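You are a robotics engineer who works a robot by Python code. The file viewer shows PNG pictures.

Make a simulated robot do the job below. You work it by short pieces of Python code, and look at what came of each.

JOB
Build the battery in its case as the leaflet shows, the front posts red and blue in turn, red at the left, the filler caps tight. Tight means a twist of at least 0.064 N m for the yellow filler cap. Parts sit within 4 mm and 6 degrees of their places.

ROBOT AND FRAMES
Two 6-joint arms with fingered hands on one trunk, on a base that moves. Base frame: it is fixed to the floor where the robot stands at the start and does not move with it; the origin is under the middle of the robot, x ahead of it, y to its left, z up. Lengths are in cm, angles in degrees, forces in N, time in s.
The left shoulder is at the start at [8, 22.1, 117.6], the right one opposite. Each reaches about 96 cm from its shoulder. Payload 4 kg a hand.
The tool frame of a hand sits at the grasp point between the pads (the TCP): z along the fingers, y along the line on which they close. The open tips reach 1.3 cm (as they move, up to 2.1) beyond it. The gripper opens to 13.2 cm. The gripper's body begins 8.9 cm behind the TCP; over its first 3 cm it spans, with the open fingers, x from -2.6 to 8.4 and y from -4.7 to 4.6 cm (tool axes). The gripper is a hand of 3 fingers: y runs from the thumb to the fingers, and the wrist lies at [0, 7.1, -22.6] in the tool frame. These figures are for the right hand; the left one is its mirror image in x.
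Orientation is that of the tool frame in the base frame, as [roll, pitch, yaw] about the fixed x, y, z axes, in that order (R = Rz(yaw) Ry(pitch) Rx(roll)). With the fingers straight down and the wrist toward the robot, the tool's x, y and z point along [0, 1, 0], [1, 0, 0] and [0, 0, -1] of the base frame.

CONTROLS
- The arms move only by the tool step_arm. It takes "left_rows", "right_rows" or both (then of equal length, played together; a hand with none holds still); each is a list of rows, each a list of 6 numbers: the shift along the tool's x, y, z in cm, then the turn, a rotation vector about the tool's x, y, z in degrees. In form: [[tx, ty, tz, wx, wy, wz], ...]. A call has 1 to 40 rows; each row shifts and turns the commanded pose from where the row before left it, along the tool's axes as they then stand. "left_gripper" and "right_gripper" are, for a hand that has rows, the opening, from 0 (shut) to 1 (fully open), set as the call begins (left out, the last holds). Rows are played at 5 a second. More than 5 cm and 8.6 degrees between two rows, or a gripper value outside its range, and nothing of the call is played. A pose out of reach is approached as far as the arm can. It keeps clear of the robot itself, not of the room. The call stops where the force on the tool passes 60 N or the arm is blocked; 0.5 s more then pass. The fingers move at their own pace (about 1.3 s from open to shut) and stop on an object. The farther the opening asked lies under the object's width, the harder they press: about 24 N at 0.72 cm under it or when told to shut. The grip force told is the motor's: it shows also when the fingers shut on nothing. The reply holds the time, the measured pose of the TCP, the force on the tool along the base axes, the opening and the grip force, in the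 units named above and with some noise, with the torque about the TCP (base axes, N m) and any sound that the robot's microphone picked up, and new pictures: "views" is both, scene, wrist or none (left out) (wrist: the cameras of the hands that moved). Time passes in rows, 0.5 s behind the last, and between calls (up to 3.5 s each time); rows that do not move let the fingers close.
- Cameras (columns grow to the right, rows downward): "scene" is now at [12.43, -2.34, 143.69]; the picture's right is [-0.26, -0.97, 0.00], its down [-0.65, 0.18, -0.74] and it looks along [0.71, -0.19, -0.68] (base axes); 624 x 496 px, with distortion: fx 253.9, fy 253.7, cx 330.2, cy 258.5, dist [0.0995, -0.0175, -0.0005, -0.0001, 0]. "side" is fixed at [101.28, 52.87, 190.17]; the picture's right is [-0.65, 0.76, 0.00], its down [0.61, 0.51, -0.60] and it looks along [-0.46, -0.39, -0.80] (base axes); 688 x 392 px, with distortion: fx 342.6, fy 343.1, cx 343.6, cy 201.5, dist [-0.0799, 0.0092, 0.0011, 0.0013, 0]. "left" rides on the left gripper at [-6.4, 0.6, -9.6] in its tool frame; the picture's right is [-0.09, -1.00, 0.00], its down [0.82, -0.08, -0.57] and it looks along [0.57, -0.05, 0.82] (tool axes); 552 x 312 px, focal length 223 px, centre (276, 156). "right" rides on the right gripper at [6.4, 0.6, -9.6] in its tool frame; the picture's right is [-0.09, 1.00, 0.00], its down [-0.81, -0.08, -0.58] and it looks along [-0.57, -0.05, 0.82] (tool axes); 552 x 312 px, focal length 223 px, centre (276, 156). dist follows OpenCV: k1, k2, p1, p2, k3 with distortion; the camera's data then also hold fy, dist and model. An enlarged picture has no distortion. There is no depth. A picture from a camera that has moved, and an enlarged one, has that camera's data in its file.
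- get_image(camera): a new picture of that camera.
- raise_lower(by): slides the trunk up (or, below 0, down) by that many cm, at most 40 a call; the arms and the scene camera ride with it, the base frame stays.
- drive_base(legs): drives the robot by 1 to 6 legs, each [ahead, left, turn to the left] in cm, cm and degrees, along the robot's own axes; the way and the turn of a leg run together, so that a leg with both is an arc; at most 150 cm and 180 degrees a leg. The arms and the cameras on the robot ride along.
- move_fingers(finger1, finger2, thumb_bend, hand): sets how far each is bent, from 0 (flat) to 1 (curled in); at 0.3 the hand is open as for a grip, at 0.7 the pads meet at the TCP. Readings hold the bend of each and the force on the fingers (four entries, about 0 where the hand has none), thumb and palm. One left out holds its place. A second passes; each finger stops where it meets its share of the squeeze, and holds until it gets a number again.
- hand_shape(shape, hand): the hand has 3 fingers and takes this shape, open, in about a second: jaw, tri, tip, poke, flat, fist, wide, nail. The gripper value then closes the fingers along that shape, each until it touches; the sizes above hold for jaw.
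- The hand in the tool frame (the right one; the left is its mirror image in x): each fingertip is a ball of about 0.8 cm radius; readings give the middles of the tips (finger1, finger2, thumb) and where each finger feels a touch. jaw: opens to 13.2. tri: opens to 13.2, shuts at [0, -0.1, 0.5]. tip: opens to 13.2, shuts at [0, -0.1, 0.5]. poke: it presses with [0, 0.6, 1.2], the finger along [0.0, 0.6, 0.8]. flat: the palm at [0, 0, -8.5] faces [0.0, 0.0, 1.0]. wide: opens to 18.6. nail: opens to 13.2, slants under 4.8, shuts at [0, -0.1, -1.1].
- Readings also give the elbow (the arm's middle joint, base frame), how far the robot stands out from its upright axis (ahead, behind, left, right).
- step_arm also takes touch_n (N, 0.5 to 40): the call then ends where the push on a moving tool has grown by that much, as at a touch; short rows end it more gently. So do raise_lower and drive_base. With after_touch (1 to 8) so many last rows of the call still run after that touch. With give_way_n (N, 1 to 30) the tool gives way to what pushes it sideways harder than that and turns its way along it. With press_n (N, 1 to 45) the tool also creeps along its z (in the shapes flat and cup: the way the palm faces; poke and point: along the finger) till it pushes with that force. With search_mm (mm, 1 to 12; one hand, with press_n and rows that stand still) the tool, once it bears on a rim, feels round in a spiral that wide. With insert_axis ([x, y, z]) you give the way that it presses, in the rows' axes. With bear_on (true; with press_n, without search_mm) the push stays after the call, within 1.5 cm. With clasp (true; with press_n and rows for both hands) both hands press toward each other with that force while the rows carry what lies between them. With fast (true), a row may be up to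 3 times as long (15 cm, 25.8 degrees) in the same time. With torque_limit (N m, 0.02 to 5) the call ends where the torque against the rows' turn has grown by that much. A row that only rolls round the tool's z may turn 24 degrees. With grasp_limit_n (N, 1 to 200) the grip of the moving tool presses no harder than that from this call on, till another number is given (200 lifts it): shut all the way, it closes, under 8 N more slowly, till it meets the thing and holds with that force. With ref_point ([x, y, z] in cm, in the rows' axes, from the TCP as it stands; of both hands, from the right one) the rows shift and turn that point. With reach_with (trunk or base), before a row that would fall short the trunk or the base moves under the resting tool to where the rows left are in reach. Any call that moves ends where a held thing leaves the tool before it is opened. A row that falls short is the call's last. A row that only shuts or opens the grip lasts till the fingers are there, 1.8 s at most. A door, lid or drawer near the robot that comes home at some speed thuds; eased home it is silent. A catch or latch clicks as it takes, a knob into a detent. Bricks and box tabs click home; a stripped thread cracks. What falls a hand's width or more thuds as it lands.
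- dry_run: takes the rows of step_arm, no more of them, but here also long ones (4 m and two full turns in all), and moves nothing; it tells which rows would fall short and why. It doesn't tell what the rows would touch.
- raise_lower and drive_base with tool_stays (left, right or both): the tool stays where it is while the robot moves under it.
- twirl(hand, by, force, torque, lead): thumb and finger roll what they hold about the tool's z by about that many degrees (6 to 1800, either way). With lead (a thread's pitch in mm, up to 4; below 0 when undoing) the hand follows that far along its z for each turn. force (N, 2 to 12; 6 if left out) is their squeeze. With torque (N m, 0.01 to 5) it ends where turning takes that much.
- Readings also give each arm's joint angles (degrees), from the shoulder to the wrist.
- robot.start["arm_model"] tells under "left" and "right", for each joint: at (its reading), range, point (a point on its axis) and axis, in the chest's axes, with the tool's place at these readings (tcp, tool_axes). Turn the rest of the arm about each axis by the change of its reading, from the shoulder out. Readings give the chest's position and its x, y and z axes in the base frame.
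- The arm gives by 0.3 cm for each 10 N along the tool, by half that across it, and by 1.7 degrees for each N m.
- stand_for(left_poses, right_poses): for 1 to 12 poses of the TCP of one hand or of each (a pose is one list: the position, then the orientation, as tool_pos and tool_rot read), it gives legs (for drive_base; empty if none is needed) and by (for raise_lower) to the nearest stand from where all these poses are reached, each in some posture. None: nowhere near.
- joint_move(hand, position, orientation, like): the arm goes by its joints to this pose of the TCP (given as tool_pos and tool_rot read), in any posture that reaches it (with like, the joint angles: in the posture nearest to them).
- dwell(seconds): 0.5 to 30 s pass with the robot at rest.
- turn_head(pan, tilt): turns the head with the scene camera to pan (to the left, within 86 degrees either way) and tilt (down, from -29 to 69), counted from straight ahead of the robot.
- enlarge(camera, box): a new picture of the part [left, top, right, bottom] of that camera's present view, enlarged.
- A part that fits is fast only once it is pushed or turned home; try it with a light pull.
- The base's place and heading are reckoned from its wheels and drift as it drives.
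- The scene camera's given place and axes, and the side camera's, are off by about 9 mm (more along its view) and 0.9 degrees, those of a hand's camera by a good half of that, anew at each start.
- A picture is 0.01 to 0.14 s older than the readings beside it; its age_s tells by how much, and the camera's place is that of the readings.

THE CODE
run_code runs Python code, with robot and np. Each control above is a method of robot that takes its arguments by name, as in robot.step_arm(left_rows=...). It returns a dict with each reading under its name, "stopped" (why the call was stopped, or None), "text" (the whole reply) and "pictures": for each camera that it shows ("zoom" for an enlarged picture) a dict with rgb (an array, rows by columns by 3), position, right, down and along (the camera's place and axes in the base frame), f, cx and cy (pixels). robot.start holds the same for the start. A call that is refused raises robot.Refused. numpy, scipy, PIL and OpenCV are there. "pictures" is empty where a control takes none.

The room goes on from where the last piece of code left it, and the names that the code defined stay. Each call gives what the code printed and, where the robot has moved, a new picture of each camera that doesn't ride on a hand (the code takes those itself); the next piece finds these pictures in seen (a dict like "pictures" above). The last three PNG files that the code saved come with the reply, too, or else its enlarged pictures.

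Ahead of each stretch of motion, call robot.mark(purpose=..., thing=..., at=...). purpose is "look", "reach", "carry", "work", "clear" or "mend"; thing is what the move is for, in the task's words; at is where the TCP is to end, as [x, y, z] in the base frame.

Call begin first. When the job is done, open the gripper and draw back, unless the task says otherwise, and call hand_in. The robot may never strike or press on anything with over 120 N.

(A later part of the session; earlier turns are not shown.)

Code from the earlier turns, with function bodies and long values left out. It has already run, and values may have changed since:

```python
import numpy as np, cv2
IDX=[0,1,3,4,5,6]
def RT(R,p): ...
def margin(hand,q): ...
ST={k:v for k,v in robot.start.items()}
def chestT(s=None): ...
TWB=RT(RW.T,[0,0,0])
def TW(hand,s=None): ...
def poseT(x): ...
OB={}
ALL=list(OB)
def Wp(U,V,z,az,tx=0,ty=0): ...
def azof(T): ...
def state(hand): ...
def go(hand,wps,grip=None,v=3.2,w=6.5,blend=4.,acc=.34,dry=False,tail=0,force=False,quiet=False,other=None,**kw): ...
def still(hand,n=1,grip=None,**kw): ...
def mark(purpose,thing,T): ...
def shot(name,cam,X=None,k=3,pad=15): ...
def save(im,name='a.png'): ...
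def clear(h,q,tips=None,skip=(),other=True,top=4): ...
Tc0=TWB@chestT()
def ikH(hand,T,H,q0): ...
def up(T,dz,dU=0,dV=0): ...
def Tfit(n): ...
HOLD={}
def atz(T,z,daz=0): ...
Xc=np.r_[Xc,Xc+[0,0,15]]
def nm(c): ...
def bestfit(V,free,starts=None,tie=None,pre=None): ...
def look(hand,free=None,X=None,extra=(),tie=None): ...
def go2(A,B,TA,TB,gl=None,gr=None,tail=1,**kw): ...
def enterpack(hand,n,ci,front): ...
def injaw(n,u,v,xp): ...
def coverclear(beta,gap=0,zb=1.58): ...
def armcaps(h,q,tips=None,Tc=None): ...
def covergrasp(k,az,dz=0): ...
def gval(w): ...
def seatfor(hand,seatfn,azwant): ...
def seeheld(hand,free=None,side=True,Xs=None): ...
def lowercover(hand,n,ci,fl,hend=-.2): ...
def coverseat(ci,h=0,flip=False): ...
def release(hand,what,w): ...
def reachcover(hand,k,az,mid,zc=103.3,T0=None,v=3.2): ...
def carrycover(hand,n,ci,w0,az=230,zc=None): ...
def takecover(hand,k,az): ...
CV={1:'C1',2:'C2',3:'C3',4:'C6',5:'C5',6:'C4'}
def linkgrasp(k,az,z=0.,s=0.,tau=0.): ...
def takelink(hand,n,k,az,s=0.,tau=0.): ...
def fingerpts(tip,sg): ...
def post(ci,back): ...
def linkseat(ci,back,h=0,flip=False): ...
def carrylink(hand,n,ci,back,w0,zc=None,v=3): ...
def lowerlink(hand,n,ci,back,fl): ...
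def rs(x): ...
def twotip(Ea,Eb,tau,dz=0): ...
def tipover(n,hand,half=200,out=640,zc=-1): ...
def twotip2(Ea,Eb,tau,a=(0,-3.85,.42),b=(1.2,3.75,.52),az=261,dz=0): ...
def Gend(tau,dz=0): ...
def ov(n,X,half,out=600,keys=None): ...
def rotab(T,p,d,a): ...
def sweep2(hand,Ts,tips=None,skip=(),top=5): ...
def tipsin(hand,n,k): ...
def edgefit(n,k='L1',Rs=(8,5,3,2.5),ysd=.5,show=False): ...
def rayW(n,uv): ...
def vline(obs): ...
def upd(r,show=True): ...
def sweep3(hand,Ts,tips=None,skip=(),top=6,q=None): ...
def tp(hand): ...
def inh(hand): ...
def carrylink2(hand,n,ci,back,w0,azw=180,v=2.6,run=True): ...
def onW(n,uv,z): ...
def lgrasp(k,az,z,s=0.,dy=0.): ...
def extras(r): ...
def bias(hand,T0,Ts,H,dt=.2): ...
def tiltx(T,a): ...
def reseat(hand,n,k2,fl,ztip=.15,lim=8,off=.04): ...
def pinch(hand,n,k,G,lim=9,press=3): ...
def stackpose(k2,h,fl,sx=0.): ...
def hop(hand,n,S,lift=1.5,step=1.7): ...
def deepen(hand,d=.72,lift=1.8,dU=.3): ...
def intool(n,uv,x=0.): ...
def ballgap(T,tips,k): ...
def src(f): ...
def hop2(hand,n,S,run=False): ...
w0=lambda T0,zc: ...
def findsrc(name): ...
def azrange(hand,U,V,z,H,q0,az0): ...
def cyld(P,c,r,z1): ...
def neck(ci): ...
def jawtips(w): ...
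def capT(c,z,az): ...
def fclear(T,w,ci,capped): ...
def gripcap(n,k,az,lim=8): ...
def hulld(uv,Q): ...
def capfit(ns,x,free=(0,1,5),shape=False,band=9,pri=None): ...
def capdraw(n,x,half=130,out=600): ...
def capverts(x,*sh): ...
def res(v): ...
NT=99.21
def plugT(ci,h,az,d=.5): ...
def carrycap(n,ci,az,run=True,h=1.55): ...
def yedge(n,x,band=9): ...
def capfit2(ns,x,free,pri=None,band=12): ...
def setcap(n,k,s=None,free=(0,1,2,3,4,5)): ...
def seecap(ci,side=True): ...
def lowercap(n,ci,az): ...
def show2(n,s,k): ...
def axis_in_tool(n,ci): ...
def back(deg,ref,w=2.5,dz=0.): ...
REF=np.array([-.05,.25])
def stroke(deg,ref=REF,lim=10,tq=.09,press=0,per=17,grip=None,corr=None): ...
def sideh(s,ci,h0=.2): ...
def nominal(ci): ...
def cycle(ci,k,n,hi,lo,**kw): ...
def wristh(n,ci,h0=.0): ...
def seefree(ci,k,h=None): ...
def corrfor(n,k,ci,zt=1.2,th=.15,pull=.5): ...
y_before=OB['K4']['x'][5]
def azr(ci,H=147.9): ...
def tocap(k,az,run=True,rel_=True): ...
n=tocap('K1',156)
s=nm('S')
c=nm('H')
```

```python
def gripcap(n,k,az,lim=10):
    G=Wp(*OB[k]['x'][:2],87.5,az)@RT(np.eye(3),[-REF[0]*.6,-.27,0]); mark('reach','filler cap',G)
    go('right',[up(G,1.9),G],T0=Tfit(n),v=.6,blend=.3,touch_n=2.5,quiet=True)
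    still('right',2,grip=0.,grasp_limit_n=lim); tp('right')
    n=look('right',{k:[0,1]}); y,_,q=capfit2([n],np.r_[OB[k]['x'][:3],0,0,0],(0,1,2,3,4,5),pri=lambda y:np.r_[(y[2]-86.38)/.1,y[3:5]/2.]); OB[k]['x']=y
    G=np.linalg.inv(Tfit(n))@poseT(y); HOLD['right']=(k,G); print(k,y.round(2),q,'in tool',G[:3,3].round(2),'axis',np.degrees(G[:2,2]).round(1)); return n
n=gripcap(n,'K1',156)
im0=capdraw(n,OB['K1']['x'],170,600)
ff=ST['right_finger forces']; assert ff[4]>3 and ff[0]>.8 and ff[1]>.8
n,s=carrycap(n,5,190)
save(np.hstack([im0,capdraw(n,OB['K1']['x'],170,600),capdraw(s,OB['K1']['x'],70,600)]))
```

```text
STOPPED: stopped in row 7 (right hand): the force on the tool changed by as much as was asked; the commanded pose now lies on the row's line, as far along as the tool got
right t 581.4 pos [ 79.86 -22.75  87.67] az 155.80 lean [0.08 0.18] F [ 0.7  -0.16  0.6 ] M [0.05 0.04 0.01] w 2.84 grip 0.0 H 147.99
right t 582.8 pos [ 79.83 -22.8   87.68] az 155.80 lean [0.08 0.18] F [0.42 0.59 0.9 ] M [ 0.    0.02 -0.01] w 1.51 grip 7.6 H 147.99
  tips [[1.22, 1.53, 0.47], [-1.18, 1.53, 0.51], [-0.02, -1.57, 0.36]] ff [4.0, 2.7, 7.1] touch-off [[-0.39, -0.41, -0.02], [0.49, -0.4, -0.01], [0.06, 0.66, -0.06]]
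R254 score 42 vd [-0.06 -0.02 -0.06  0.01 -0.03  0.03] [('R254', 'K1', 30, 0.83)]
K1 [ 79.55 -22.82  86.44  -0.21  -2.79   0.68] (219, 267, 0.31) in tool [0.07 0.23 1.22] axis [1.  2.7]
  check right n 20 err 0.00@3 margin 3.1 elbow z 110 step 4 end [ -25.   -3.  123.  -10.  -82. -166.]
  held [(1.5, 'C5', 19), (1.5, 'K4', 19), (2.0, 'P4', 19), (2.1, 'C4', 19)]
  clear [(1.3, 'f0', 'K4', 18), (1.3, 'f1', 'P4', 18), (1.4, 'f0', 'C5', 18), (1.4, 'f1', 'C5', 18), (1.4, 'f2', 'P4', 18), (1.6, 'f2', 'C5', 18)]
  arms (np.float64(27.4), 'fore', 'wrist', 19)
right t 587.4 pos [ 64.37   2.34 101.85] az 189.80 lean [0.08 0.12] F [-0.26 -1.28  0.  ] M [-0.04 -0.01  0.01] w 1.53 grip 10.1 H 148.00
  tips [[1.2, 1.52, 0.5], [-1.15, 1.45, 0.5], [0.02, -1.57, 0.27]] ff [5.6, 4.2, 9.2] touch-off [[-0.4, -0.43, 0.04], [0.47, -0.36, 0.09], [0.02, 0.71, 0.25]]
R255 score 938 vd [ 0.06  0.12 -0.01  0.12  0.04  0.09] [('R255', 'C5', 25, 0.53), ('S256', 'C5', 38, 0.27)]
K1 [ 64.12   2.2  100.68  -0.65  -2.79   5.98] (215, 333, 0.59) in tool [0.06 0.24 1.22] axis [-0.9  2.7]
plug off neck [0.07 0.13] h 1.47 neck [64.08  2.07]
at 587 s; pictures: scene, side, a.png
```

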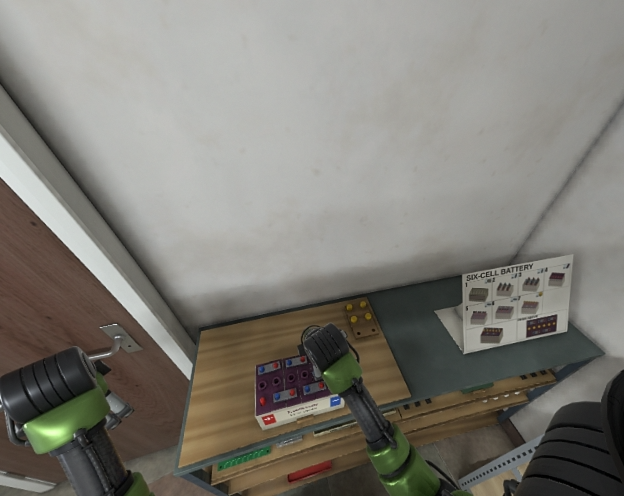

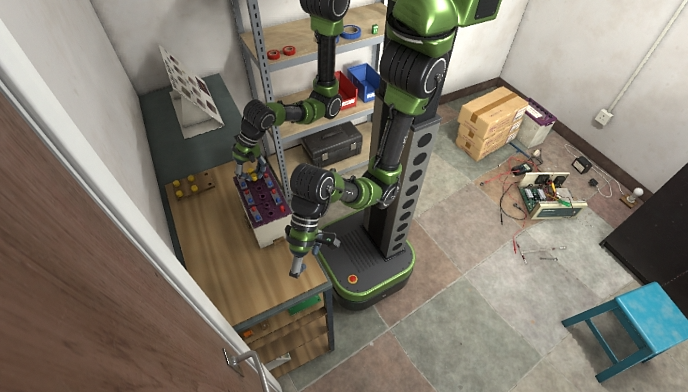

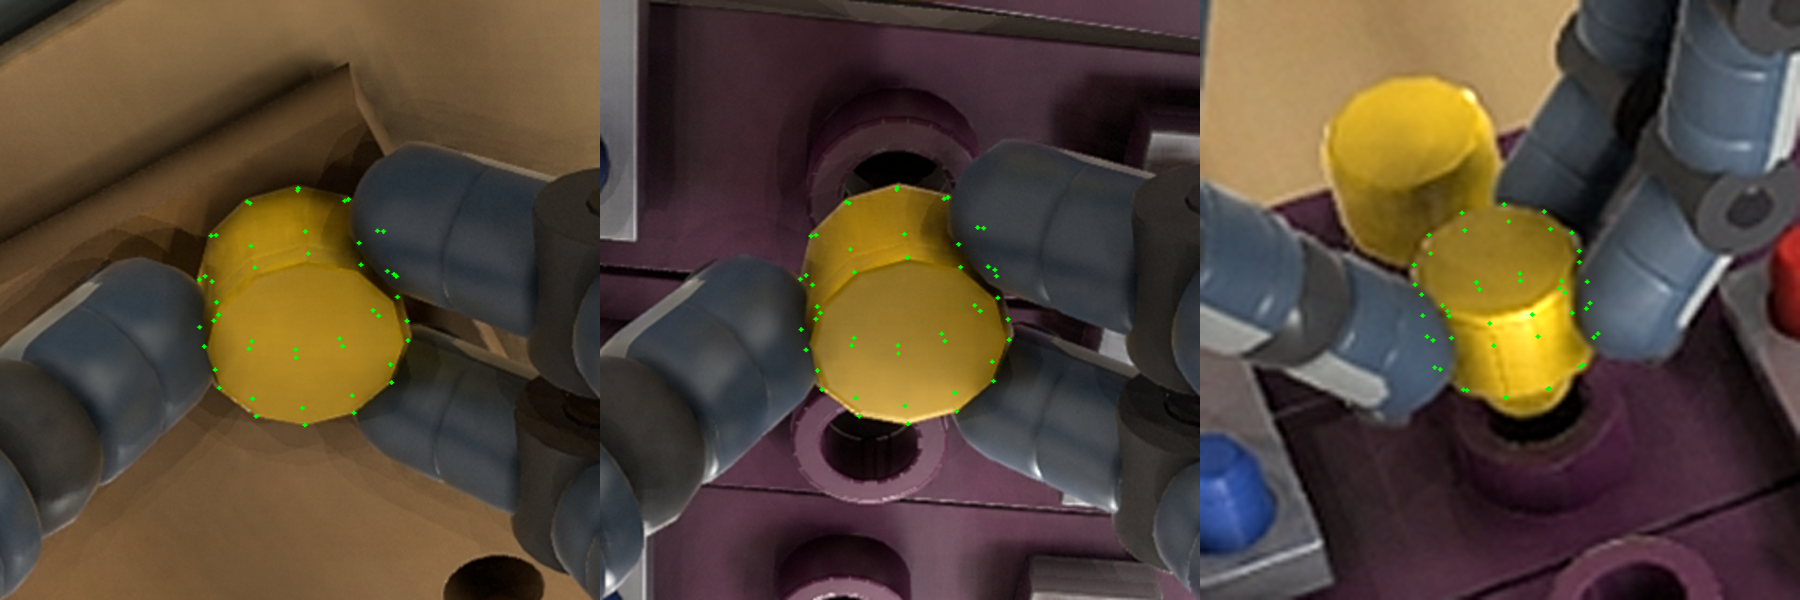

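```python
n,s=lowercap(n,5,190); show2(n,s,'K1')
```

```text
STOPPED: stopped in row 7 (right hand): the force on the tool changed by as much as was asked; the commanded pose now lies on the row's line, as far along as the tool got
right t 589.4 pos [ 64.28   2.2  100.81] az 189.80 lean [0.08 0.12] F [1.19 0.24 0.8 ] M [-0.02  0.02  0.  ] w 1.52 grip 10.1 H 147.99
  tips [[1.2, 1.52, 0.5], [-1.19, 1.38, 0.47], [0.02, -1.64, 0.41]] ff [5.9, 4.9, 9.9] touch-off [[-0.35, -0.48, 0.0], [0.49, -0.36, -0.16], [-0.02, 0.64, -0.05]]
R257 score 874 vd [ 0.04 -0.03  0.02  0.15  0.11  0.01] [('R257', 'C5', 15, 0.37), ('S258', 'C5', 32, 0.3)]
K1 [64.1   2.09 99.61 -0.33 -2.77  4.7 ] (231, 346, 0.67) in tool [0.05 0.16 1.2 ] axis [-0.6  2.7]
plug off neck [0.08 0.02] h 0.40 neck [64.04  2.06]
at 589 s; pictures: scene, side, a.png
```

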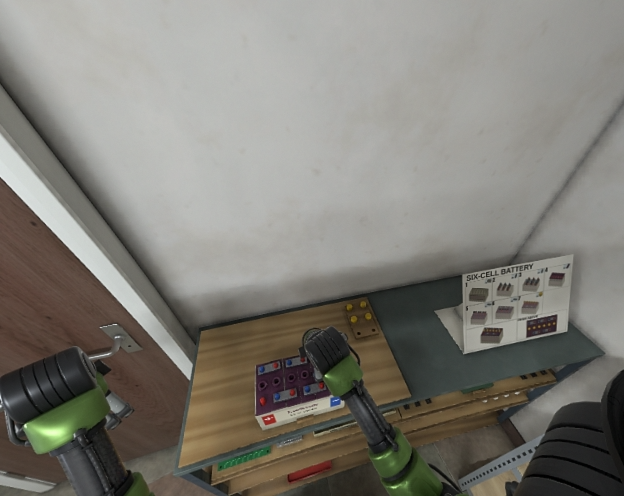

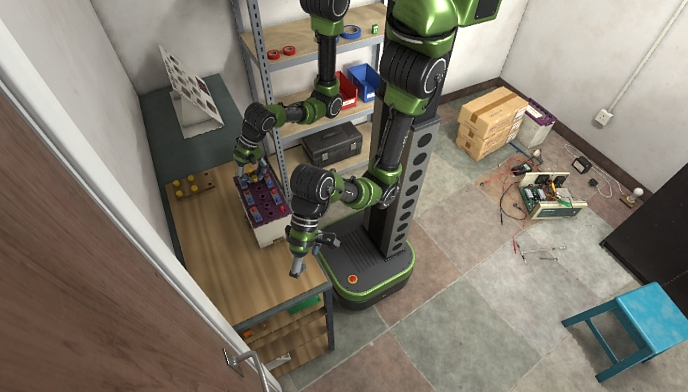

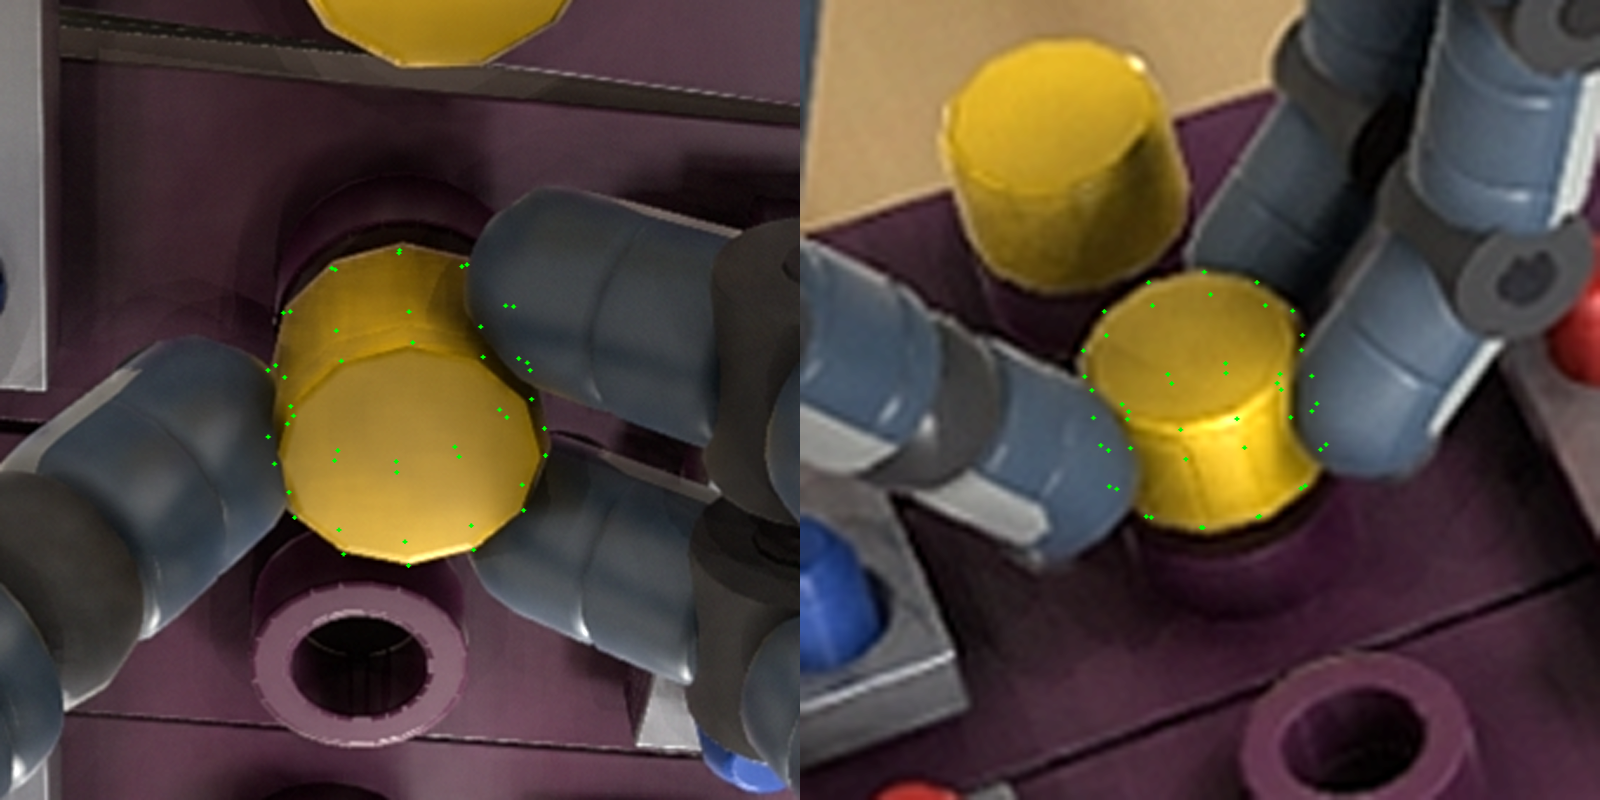

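```python
import io,contextlib
CUM={}
def quiet(f,*a,**k):
    b=io.StringIO()
    try:
        with contextlib.redirect_stdout(b): return f(*a,**k)
    except Exception: print(b.getvalue()); raise
def brief(r,a0):
    ff=ST['right_finger forces']; return 'az %.0f->%.1f F %s Mz %.2f ff %s z %.2f %s'%(a0,azof(TW('right'))%360,ST['right_wrist_force'],ST['right_moment'][2],[ff[0],ff[1],ff[4]],TW('right')[2,3],'STOP' if r['stopped'] else '')
def screw(ci,k,n,hi,lo,nmax):
    "strokes till the torque stop; returns the last view and whether it stopped"
    for i in range(nmax):
        a0=azof(TW('right'))%360; mark('work','filler cap',capT(neck(ci),100.6,lo)); first=k not in CUM; cum=CUM.get(k,0); per=11.5 if cum+a0-lo>660 else 20
        c=None if first else corrfor(n,k,ci)
        r=quiet(stroke,a0-lo,lim=12,per=min(per,17) if first else per,**(dict(press=3) if first else dict(grip=0.,corr=c))); CUM[k]=cum+a0-azof(TW('right'))%360
        txt='%3.0f %s corr %s'%(CUM[k],brief(r,a0),c if c is None else c.round(2))
        if r['stopped']: print(txt); return n,True
        mark('work','filler cap',capT(neck(ci),100.6,hi)); quiet(back,hi-azof(TW('right'))%360,REF); y0=OB[k]['x'][5]; ff=ST['right_finger forces']
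        n,s=quiet(seefree,ci,k,.5 if first else None); y=OB[k]['x']; p=(np.linalg.inv(Tfit(n))@np.r_[y[:3],1])[:3]
        print(txt,'| open ff %.1f h %.2f dyaw %.0f tool'%(max(ff),y[2]-NT,(y0-y[5]-(a0-lo)+15)%30-15),p.round(2),'cover',(neck(ci)-nominal(ci)).round(2),'%.1f'%OB[CV[ci]]['x'][5]); show2(n,s,k)
        if max(ff)>1.5 or abs(p[0])>.45 or abs(p[1]-.25)>.45: print('LOOK'); return n,False
    return n,False
n,done=screw(5,'K1',n,191,125,4)
```

```text
64 az 190->125.5 F [4.8, 0.4, 0.7] Mz 0.02 ff [6.6, 7.3, 11.8] z 100.76  corr None | open ff 0.1 h 0.47 dyaw -2 tool [0.24 0.14 0.96] cover [-0.21  0.13] -1.0
130 az 191->124.8 F [1.3, 0.6, 0.0] Mz 0.01 ff [4.3, 5.0, 7.8] z 100.94  corr [ 0.32 -0.19 -0.24] | open ff 0.1 h 0.44 dyaw -1 tool [0.02 0.29 1.28] cover [-0.17  0.15] -1.0
197 az 191->124.7 F [0.6, 0.8, -0.5] Mz 0.00 ff [3.9, 5.2, 7.9] z 100.76  corr None | open ff 0.2 h 0.40 dyaw -1 tool [0.1  0.3  1.28] cover [-0.19  0.12] -1.0
263 az 191->124.8 F [0.0, -0.1, 0.1] Mz 0.03 ff [4.3, 4.4, 7.8] z 100.77  corr None | open ff 0.0 h 0.36 dyaw -7 tool [-0.05  0.41  1.38] cover [-0.2   0.11] -1.1
at 607 s; pictures: scene, side, a.png
```

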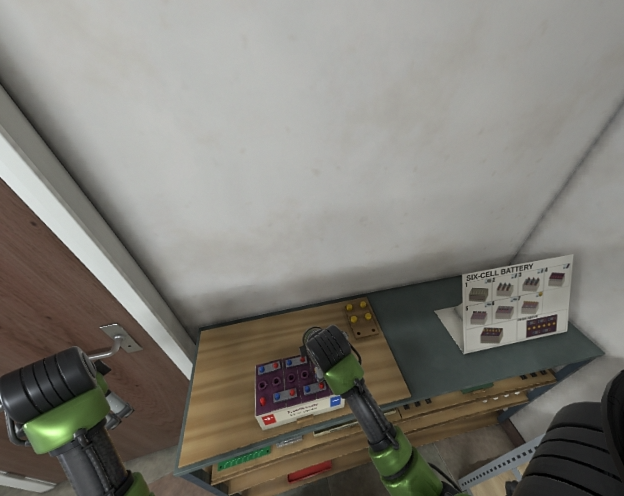

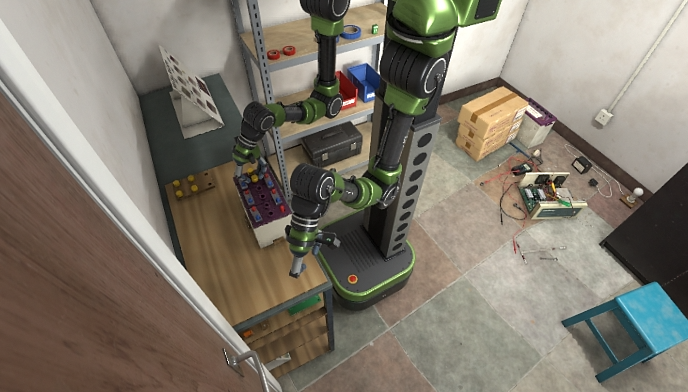

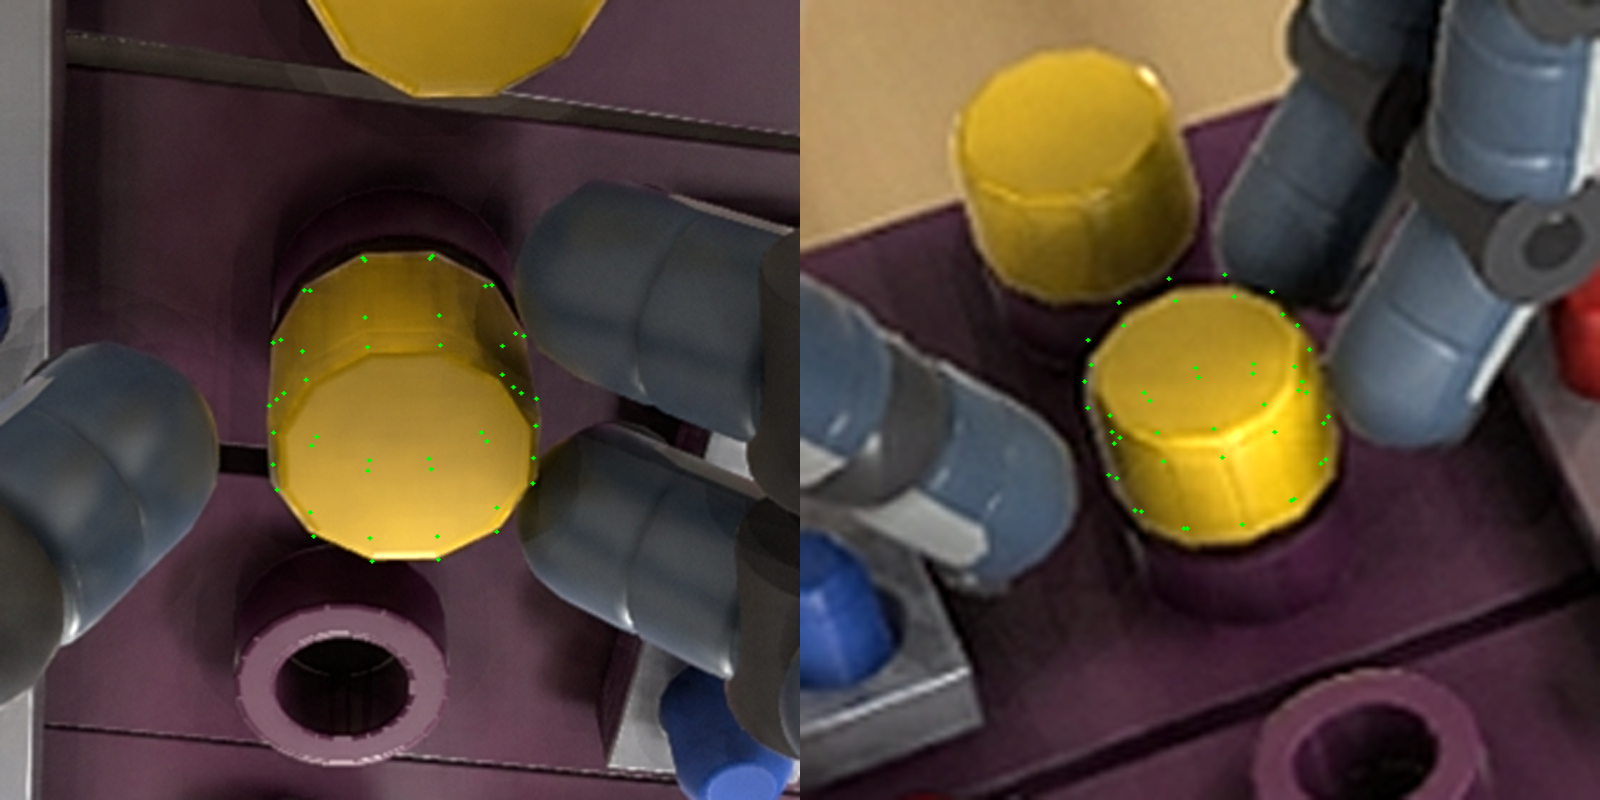

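```python
n,done=screw(5,'K1',n,191,125,9)
if done:
    n,s=seefree(5,'K1',.16); show2(n,s,'K1')
```

```text
330 az 191->124.7 F [-0.3, 0.5, 0.2] Mz 0.00 ff [4.1, 5.3, 7.8] z 100.95  corr None | open ff 0.1 h 0.35 dyaw -0 tool [0.02 0.23 1.4 ] cover [-0.05  0.09] -1.1
396 az 192->124.8 F [0.1, -0.3, 0.7] Mz 0.00 ff [4.8, 6.0, 9.4] z 100.81  corr None | open ff 0.1 h 0.30 dyaw -4 tool [0.05 0.32 1.41] cover [-0.18  0.12] -1.6
462 az 191->125.0 F [0.3, 1.1, 0.2] Mz -0.01 ff [6.0, 6.7, 10.4] z 100.88  corr None | open ff 0.1 h 0.26 dyaw 0 tool [0.04 0.42 1.41] cover [-0.22  0.05] -0.9
529 az 191->124.8 F [0.1, 1.1, 0.2] Mz 0.05 ff [3.8, 4.1, 6.6] z 100.93  corr None | open ff 0.1 h 0.22 dyaw -2 tool [-0.01  0.29  1.53] cover [-0.15  0.03] -0.9
595 az 191->124.9 F [-0.2, -0.5, 1.2] Mz -0.02 ff [6.3, 6.4, 11.2] z 100.61  corr [0.   0.   0.33] | open ff 0.0 h 0.19 dyaw -1 tool [0.05 0.35 1.17] cover [-0.23  0.02] -1.1
661 az 191->124.8 F [0.8, 0.3, -0.1] Mz -0.02 ff [3.7, 4.8, 7.1] z 100.55  corr None | open ff 0.1 h 0.15 dyaw -3 tool [0.06 0.28 1.25] cover [-0.14  0.03] -1.6
728 az 191->124.7 F [-0.3, 1.6, 0.4] Mz 0.07 ff [7.1, 6.1, 10.0] z 100.44  corr None | open ff 0.1 h 0.13 dyaw -2 tool [-0.04  0.26  1.29] cover [-0.11  0.06] -2.0
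755 az 191->163.6 F [0.2, 0.3, 0.9] Mz 0.02 ff [6.4, 7.5, 11.1] z 100.40 STOP corr None
R281 score 851 vd [ 0.01  0.08 -0.03  0.11 -0.06 -0.02] [('R281', 'C5', 12, 0.49), ('S282', 'C5', 25, 0.14)]
K1 h 0.04 yaw 3.3 (157, 247, 0.57) off neck [-0.02 -0.05] in tool [-0.06  0.24  1.28] cover [64.14  1.91 -3.46]
at 641 s; pictures: scene, side, a.png
```

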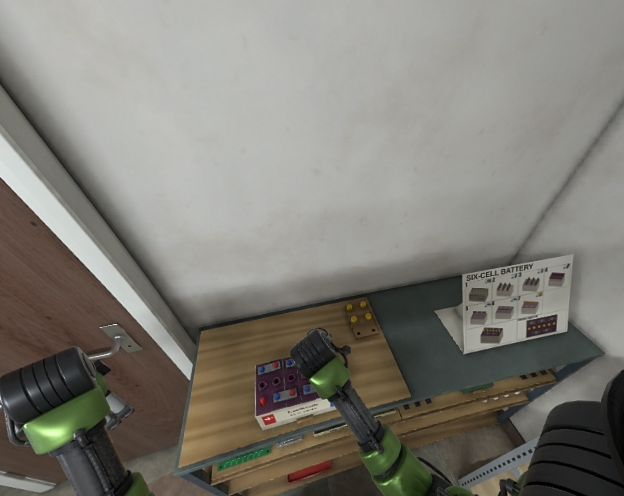

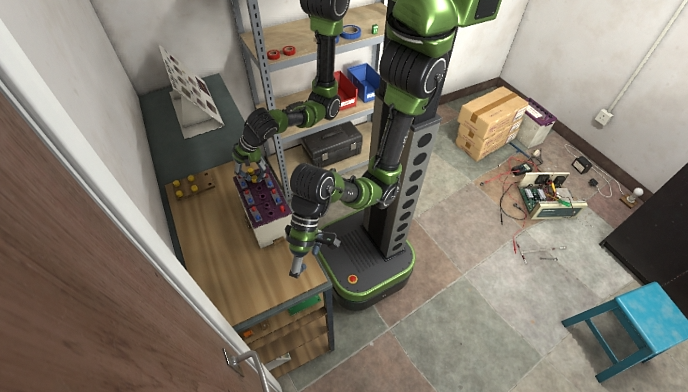

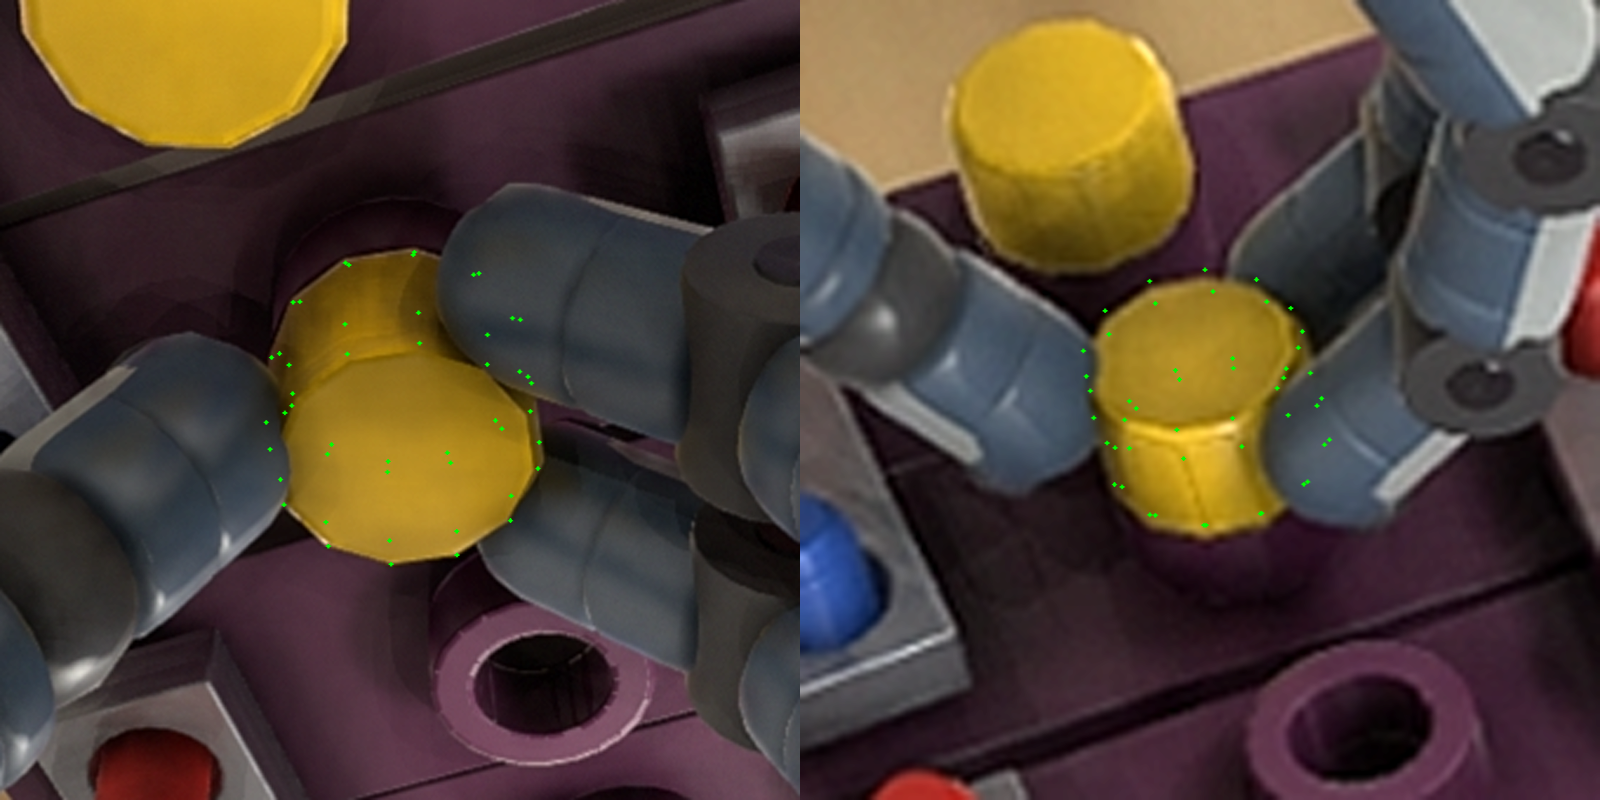

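```python
def snug(ci,k):
    y0=OB[k]['x'][5]-OB[CV[ci]]['x'][5]; a0=azof(TW('right'))%360; mark('work','filler cap',capT(neck(ci),100.5,a0-10))
    r=stroke(min(20,a0-122),lim=12,tq=.11,per=3.4)
    n,s=seefree(ci,k,.12); print('cap turned on cover %.1f'%((y0-(OB[k]['x'][5]-OB[CV[ci]]['x'][5])+10)%30-10)); show2(n,s,k); return r['stopped']
snug(5,'K1')
```

```text
STOPPED: stopped in row 4 (right hand): the torque grew by the amount asked; the commanded pose is now the measured one
right t 642.3 pos [ 64.37   1.72 100.41] az 158.20 lean [ 0.06 -0.13] F [1.36 1.49 0.2 ] M [ 0.   -0.03  0.1 ] w 1.41 grip 11.9 H 148.00
  tips [[1.2, 1.31, 0.51], [-1.22, 1.45, 0.57], [0.02, -1.58, 0.48]] ff [7.6, 7.1, 11.2] touch-off [[-0.51, -0.26, -0.08], [0.48, -0.35, 0.07], [-0.02, 0.64, -0.1]]
  turned 5.4 in 1.1 s
R283 score 816 vd [-0.03  0.01  0.01  0.01 -0.02 -0.  ] [('R283', 'C5', 13, 0.32), ('S284', 'C5', 23, 0.15)]
K1 h 0.04 yaw 3.4 (159, 240, 0.46) off neck [-0.03 -0.05] in tool [-0.07  0.25  1.28] cover [64.12  1.93 -3.6 ]
cap turned on cover -0.3
at 642 s; pictures: scene, side, a.png
```

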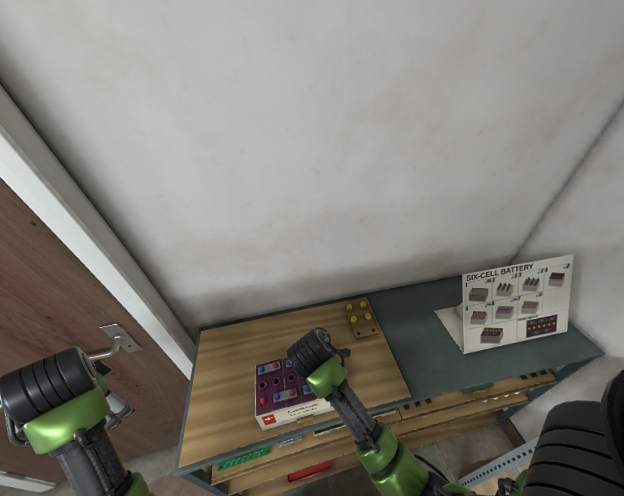

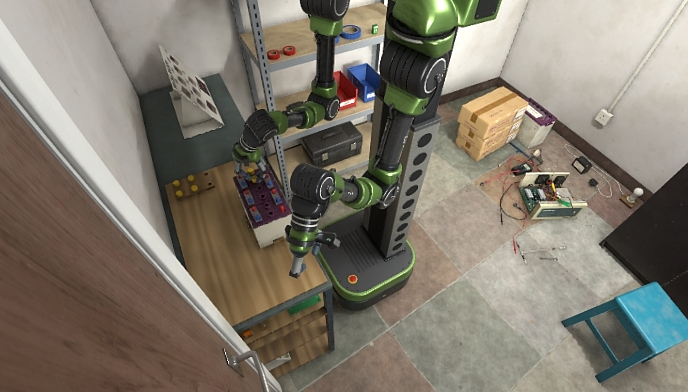

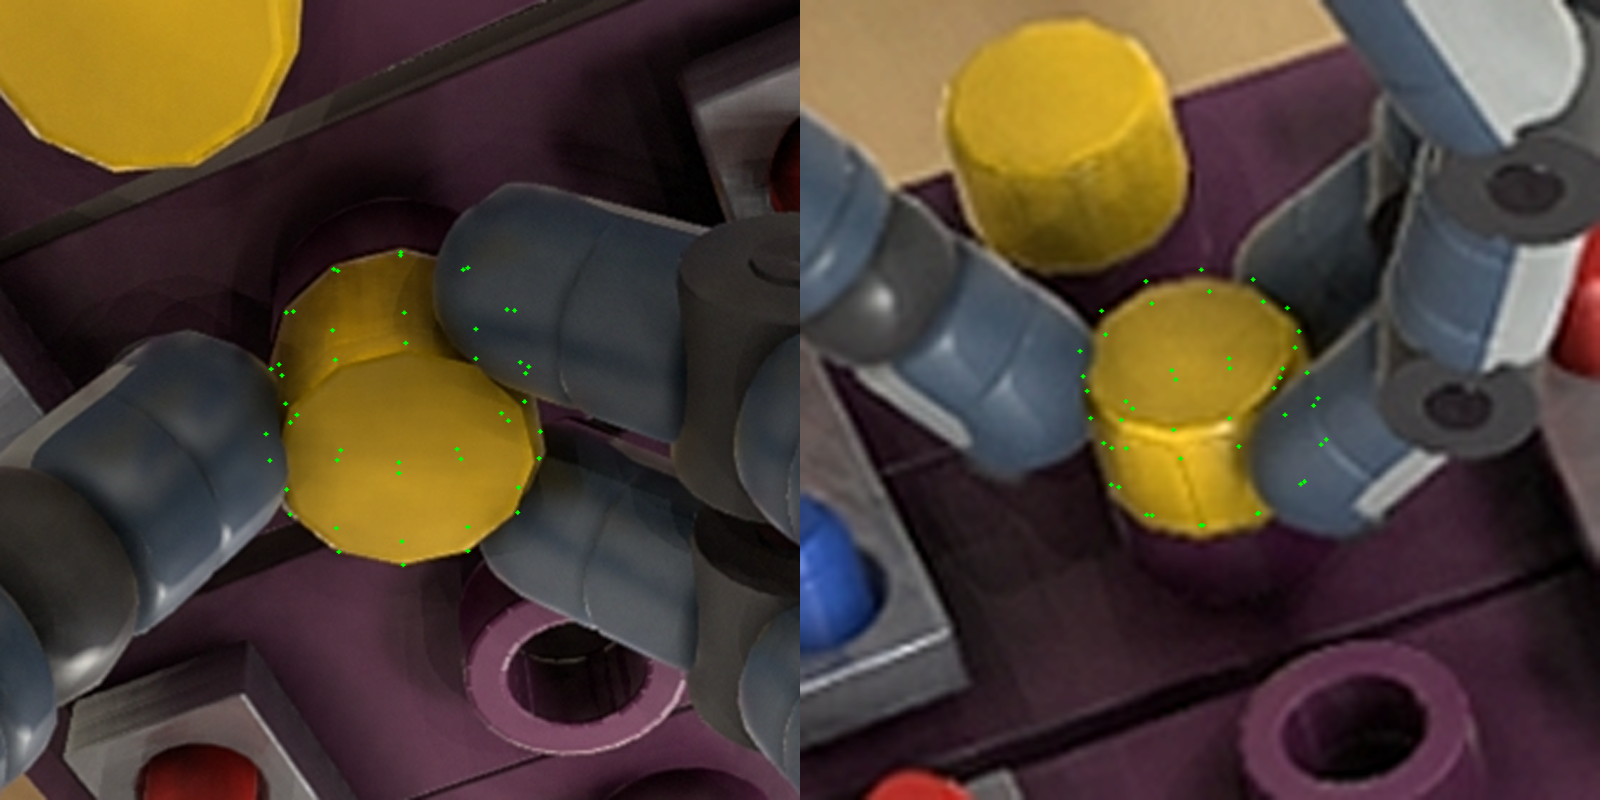

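```python
def nextcap(prev,k,azt,ci,hi):
    OB[prev]['x'][2]=NT-.05
    n=tocap(k,azt); p=(np.linalg.inv(Tfit(n))@np.r_[OB[k]['x'][:3],1])[:3]; assert abs(p[0])<.6 and abs(p[1]-.27)<.6
    n=gripcap(n,k,azt); im0=capdraw(n,OB[k]['x'],170,600)
    ff=ST['right_finger forces']; assert ff[4]>3 and ff[0]>.8 and ff[1]>.8
    n,s=carrycap(n,ci,hi); save(np.hstack([im0,capdraw(n,OB[k]['x'],170,600),capdraw(s,OB[k]['x'],70,600)])); return n,s
for k,az in(('K5',156),('K2',152),('K6',140),('K3',140)):
    q,e=ikH('right',capT(OB[k]['x'],87.6,az),147.95,np.array([5,25,0,60,-20,-50,-140.])); print(k,e.round(3),q[IDX].round(0),margin('right',q).round(0),clear('right',q,jawtips(2.8),skip=(k,),other=False,top=4))
tocap('K5',156,run=False)
```

```text
K5 0.0 [   1.   24.   64.  -19.  -52. -150.] 22.0 [(0.1, 'm2', 'K6'), (0.3, 'f2', 'K6'), (1.0, 'f0', 'table'), (1.0, 'f1', 'table')]
K2 0.0 [   7.   25.   63.  -18.  -51. -152.] 20.0 [(0.2, 'm2', 'K3'), (0.4, 'f2', 'K3'), (1.0, 'f0', 'table'), (1.0, 'f1', 'table')]
K6 0.0 [  -0.   40.   36.  -34.  -49. -123.] 34.0 [(0.9, 'm0', 'K5'), (1.0, 'f1', 'table'), (1.0, 'f0', 'table'), (1.1, 'f2', 'table')]
K3 0.0 [   5.   41.   35.  -31.  -46. -129.] 33.0 [(0.4, 'm1', 'K6'), (0.6, 'f1', 'K6'), (0.9, 'm0', 'K2'), (1.0, 'f1', 'table')]
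  check right n 17 err 0.00@11 margin 14.7 elbow z 111 step 6 end [   2.   23.   70.  -18.  -56. -152.]
  clear [(1.0, 'f1', 'K5', 15), (1.1, 'f1', 'K1', 0), (1.2, 'f0', 'K5', 15), (1.3, 'f0', 'K1', 0), (1.3, 'f2', 'K5', 15), (1.5, 'f2', 'K1', 0), (1.8, 'f0', 'P4', 0)]
at 642 s; pictures: none, as the robot has not moved
```

```python
print((TWB@chestT())[:3,3].round(2),Tc0[:3,3].round(2))
Tc0=TWB@chestT()
print({ci:azr(ci) for ci in range(1,5)})
for k,az in(('K5',156),('K2',152),('K6',140),('K3',140)):
    q,e=ikH('right',capT(OB[k]['x'],87.6,az),147.95,np.array([5,25,0,60,-20,-50,-140.])); print(k,e.round(3),q[IDX].round(0),margin('right',q).round(0),clear('right',q,jawtips(2.8),skip=(k,),other=False,top=7))
```

```text
[ 19.07   8.59 148.  ] [ 18.89   8.56 156.84]
{1: [130, 209], 2: [129, 206], 3: [127, 201], 4: [124, 197]}
K5 0.0 [   2.   23.   65.  -19.  -52. -150.] 22.0 [(0.5, 'm2', 'K6'), (0.7, 'f2', 'K6'), (1.1, 'f0', 'table'), (1.1, 'f1', 'table'), (1.2, 'f2', 'table'), (2.3, 'm2', 'K3'), (2.6, 'm0', 'table')]
K2 0.0 [   8.   24.   64.  -17.  -51. -152.] 20.0 [(0.7, 'm2', 'K3'), (0.9, 'f2', 'K3'), (1.1, 'f0', 'table'), (1.1, 'f1', 'table'), (1.2, 'f2', 'table'), (1.7, 'm1', 'K5'), (1.8, 'f1', 'K5')]
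K6 0.0 [   0.   39.   38.  -33.  -50. -124.] 36.0 [(0.5, 'm0', 'K5'), (0.8, 'f0', 'K5'), (1.1, 'f0', 'table'), (1.1, 'f1', 'table'), (1.2, 'f2', 'table'), (1.9, 'g2', 'wall'), (2.0, 'm2', 'wall')]
K3 0.0 [   6.   40.   37.  -31.  -47. -130.] 35.0 [(0.5, 'm0', 'K2'), (0.8, 'f0', 'K2'), (1.0, 'm1', 'K6'), (1.1, 'f0', 'table'), (1.1, 'f1', 'table'), (1.2, 'f2', 'table'), (1.2, 'f1', 'K6')]
at 642 s; pictures: none, as the robot has not moved
```

```python
n,s=nextcap('K1','K5',154,4,195)
```

```text
check right n 17 err 0.00@11 margin 16.5 elbow z 111 step 6 end [   2.   23.   70.  -19.  -57. -149.]
  clear [(1.0, 'f1', 'K5', 15), (1.2, 'f0', 'K5', 15), (1.2, 'f1', 'K1', 0), (1.3, 'f2', 'K5', 15), (1.4, 'f0', 'K1', 0), (1.5, 'f2', 'K1', 0), (1.8, 'f0', 'P4', 0)]
right t 643.5 pos [ 64.35   1.71 100.43] az 158.10 lean [ 0.06 -0.13] F [-0.13  0.06 -1.  ] M [ 0.01 -0.02  0.02] w 2.38 grip 0.0 H 148.00
right t 647.5 pos [ 85.71 -17.09  90.16] az 154.00 lean [0.13 0.05] F [0.73 0.6  0.9 ] M [-0.    0.01 -0.02] w 2.86 grip 0.1 H 147.99
  tips [[1.17, 2.16, 0.51], [-1.23, 2.26, 0.55], [0.01, -2.33, 0.41]] ff [0.1, 0.0, 0.0] touch-off [None, None, None]
R285 score 76 vd [-0.1   0.   -0.04  0.03 -0.05  0.01] [('R285', 'K5', 37, 0.82)]
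K5 [ 85.56 -16.82] in tool [-0.29  0.28  3.76]
right t 649.4 pos [ 85.89 -16.99  87.65] az 154.00 lean [-0.18  0.09] F [-0.06  0.73  1.6 ] M [ 0.02  0.01 -0.04] w 2.86 grip 0.0 H 147.99
right t 650.5 pos [ 85.76 -16.93  87.65] az 154.00 lean [-0.31  0.04] F [-0.11 -1.11  2.6 ] M [ 0.   -0.01  0.03] w 1.7 grip 10.0 H 147.99
  tips [[1.29, 1.43, 0.49], [-1.21, 1.52, 0.56], [0.05, -1.76, 0.37]] ff [0.6, 1.9, 3.4] touch-off [[-0.73, -0.36, 0.03], [0.31, -0.42, 0.35], [-0.16, 0.25, 0.55]]
R286 score 66 vd [-0.02 -0.04 -0.07  0.04 -0.02  0.02] [('R286', 'K5', 31, 0.84)]
K5 [ 85.65 -16.9   86.45   0.1   -1.2   -2.49] (214, 272, 0.34) in tool [-0.06  0.12  1.26] axis [0.7 1.5]
Traceback (most recent call last):
  File "code258", line 1, in <module>
    n,s=nextcap('K1','K5',154,4,195)
        ~~~~~~~^^^^^^^^^^^^^^^^^^^^^
  File "code256", line 5, in nextcap
    ff=ST['right_finger forces']; assert ff[4]>3 and ff[0]>.8 and ff[1]>.8
                                         ^^^^^^^^^^^^^^^^^^^^^^^^^^^^^^^^^
AssertionError
at 650 s; pictures: scene, side, 3939_zoom.png, 3940_zoom.png, 3941_zoom.png
```

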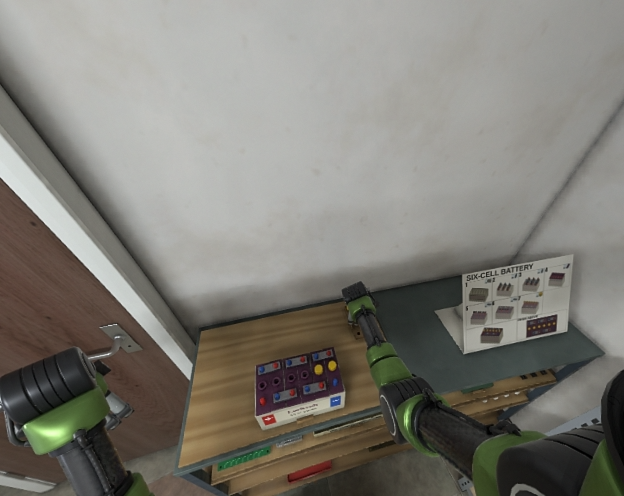

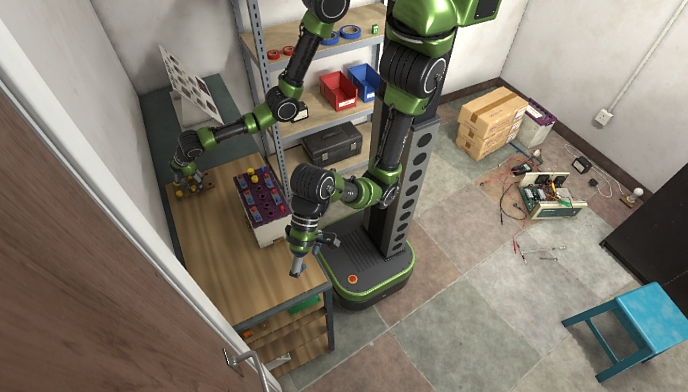

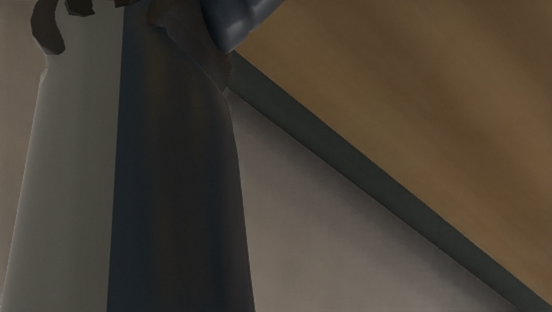

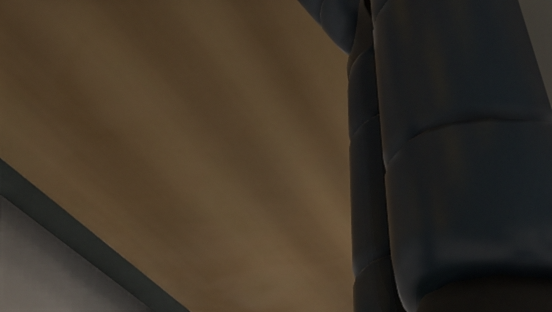

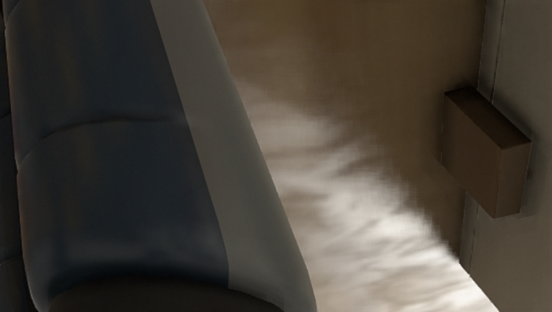

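```python
r=upd(robot.step_arm(right_rows=[[0,0,-.12,0,0,0],[0.]*6,[0.]*6],grasp_limit_n=10)); extras(r); state('right'); tp('right')
def heldcap(k):
    n=look('right',{k:[0,1]}); y,_,q=capfit2([n],np.r_[OB[k]['x'][:3],0,0,0],(0,1,2,3,4,5),pri=lambda y:np.r_[(y[2]-86.38)/.1,y[3:5]/2.]); OB[k]['x']=y
    G=np.linalg.inv(Tfit(n))@poseT(y); HOLD['right']=(k,G); print(k,y.round(2),q,'in tool',G[:3,3].round(2),'axis',np.degrees(G[:2,2]).round(1)); return n
n=heldcap('K5'); save(capdraw(n,OB['K5']['x'],170,800))
```

```text
right t 651.2 pos [ 85.8  -16.89  87.63] az 154.00 lean [-0.4   0.09] F [-0.17 -0.39 -0.3 ] M [-0.01  0.02 -0.01] w 1.68 grip 10.1 H 147.99
  tips [[1.21, 1.42, 0.43], [-1.21, 1.52, 0.56], [0.02, -1.54, 0.24]] ff [3.4, 4.8, 8.5] touch-off [[-0.56, -0.42, -0.08], [0.43, -0.48, 0.01], [0.01, 0.67, 0.03]]
R287 score 61 vd [-0.05 -0.04 -0.06  0.03 -0.01  0.02] [('R287', 'K5', 26, 0.66)]
K5 [ 85.64 -16.85  86.51  -0.54  -3.64  -4.83] (201, 256, 0.34) in tool [-0.05  0.19  1.17] axis [1.  4.1]
at 651 s; pictures: scene, side, a.png
```

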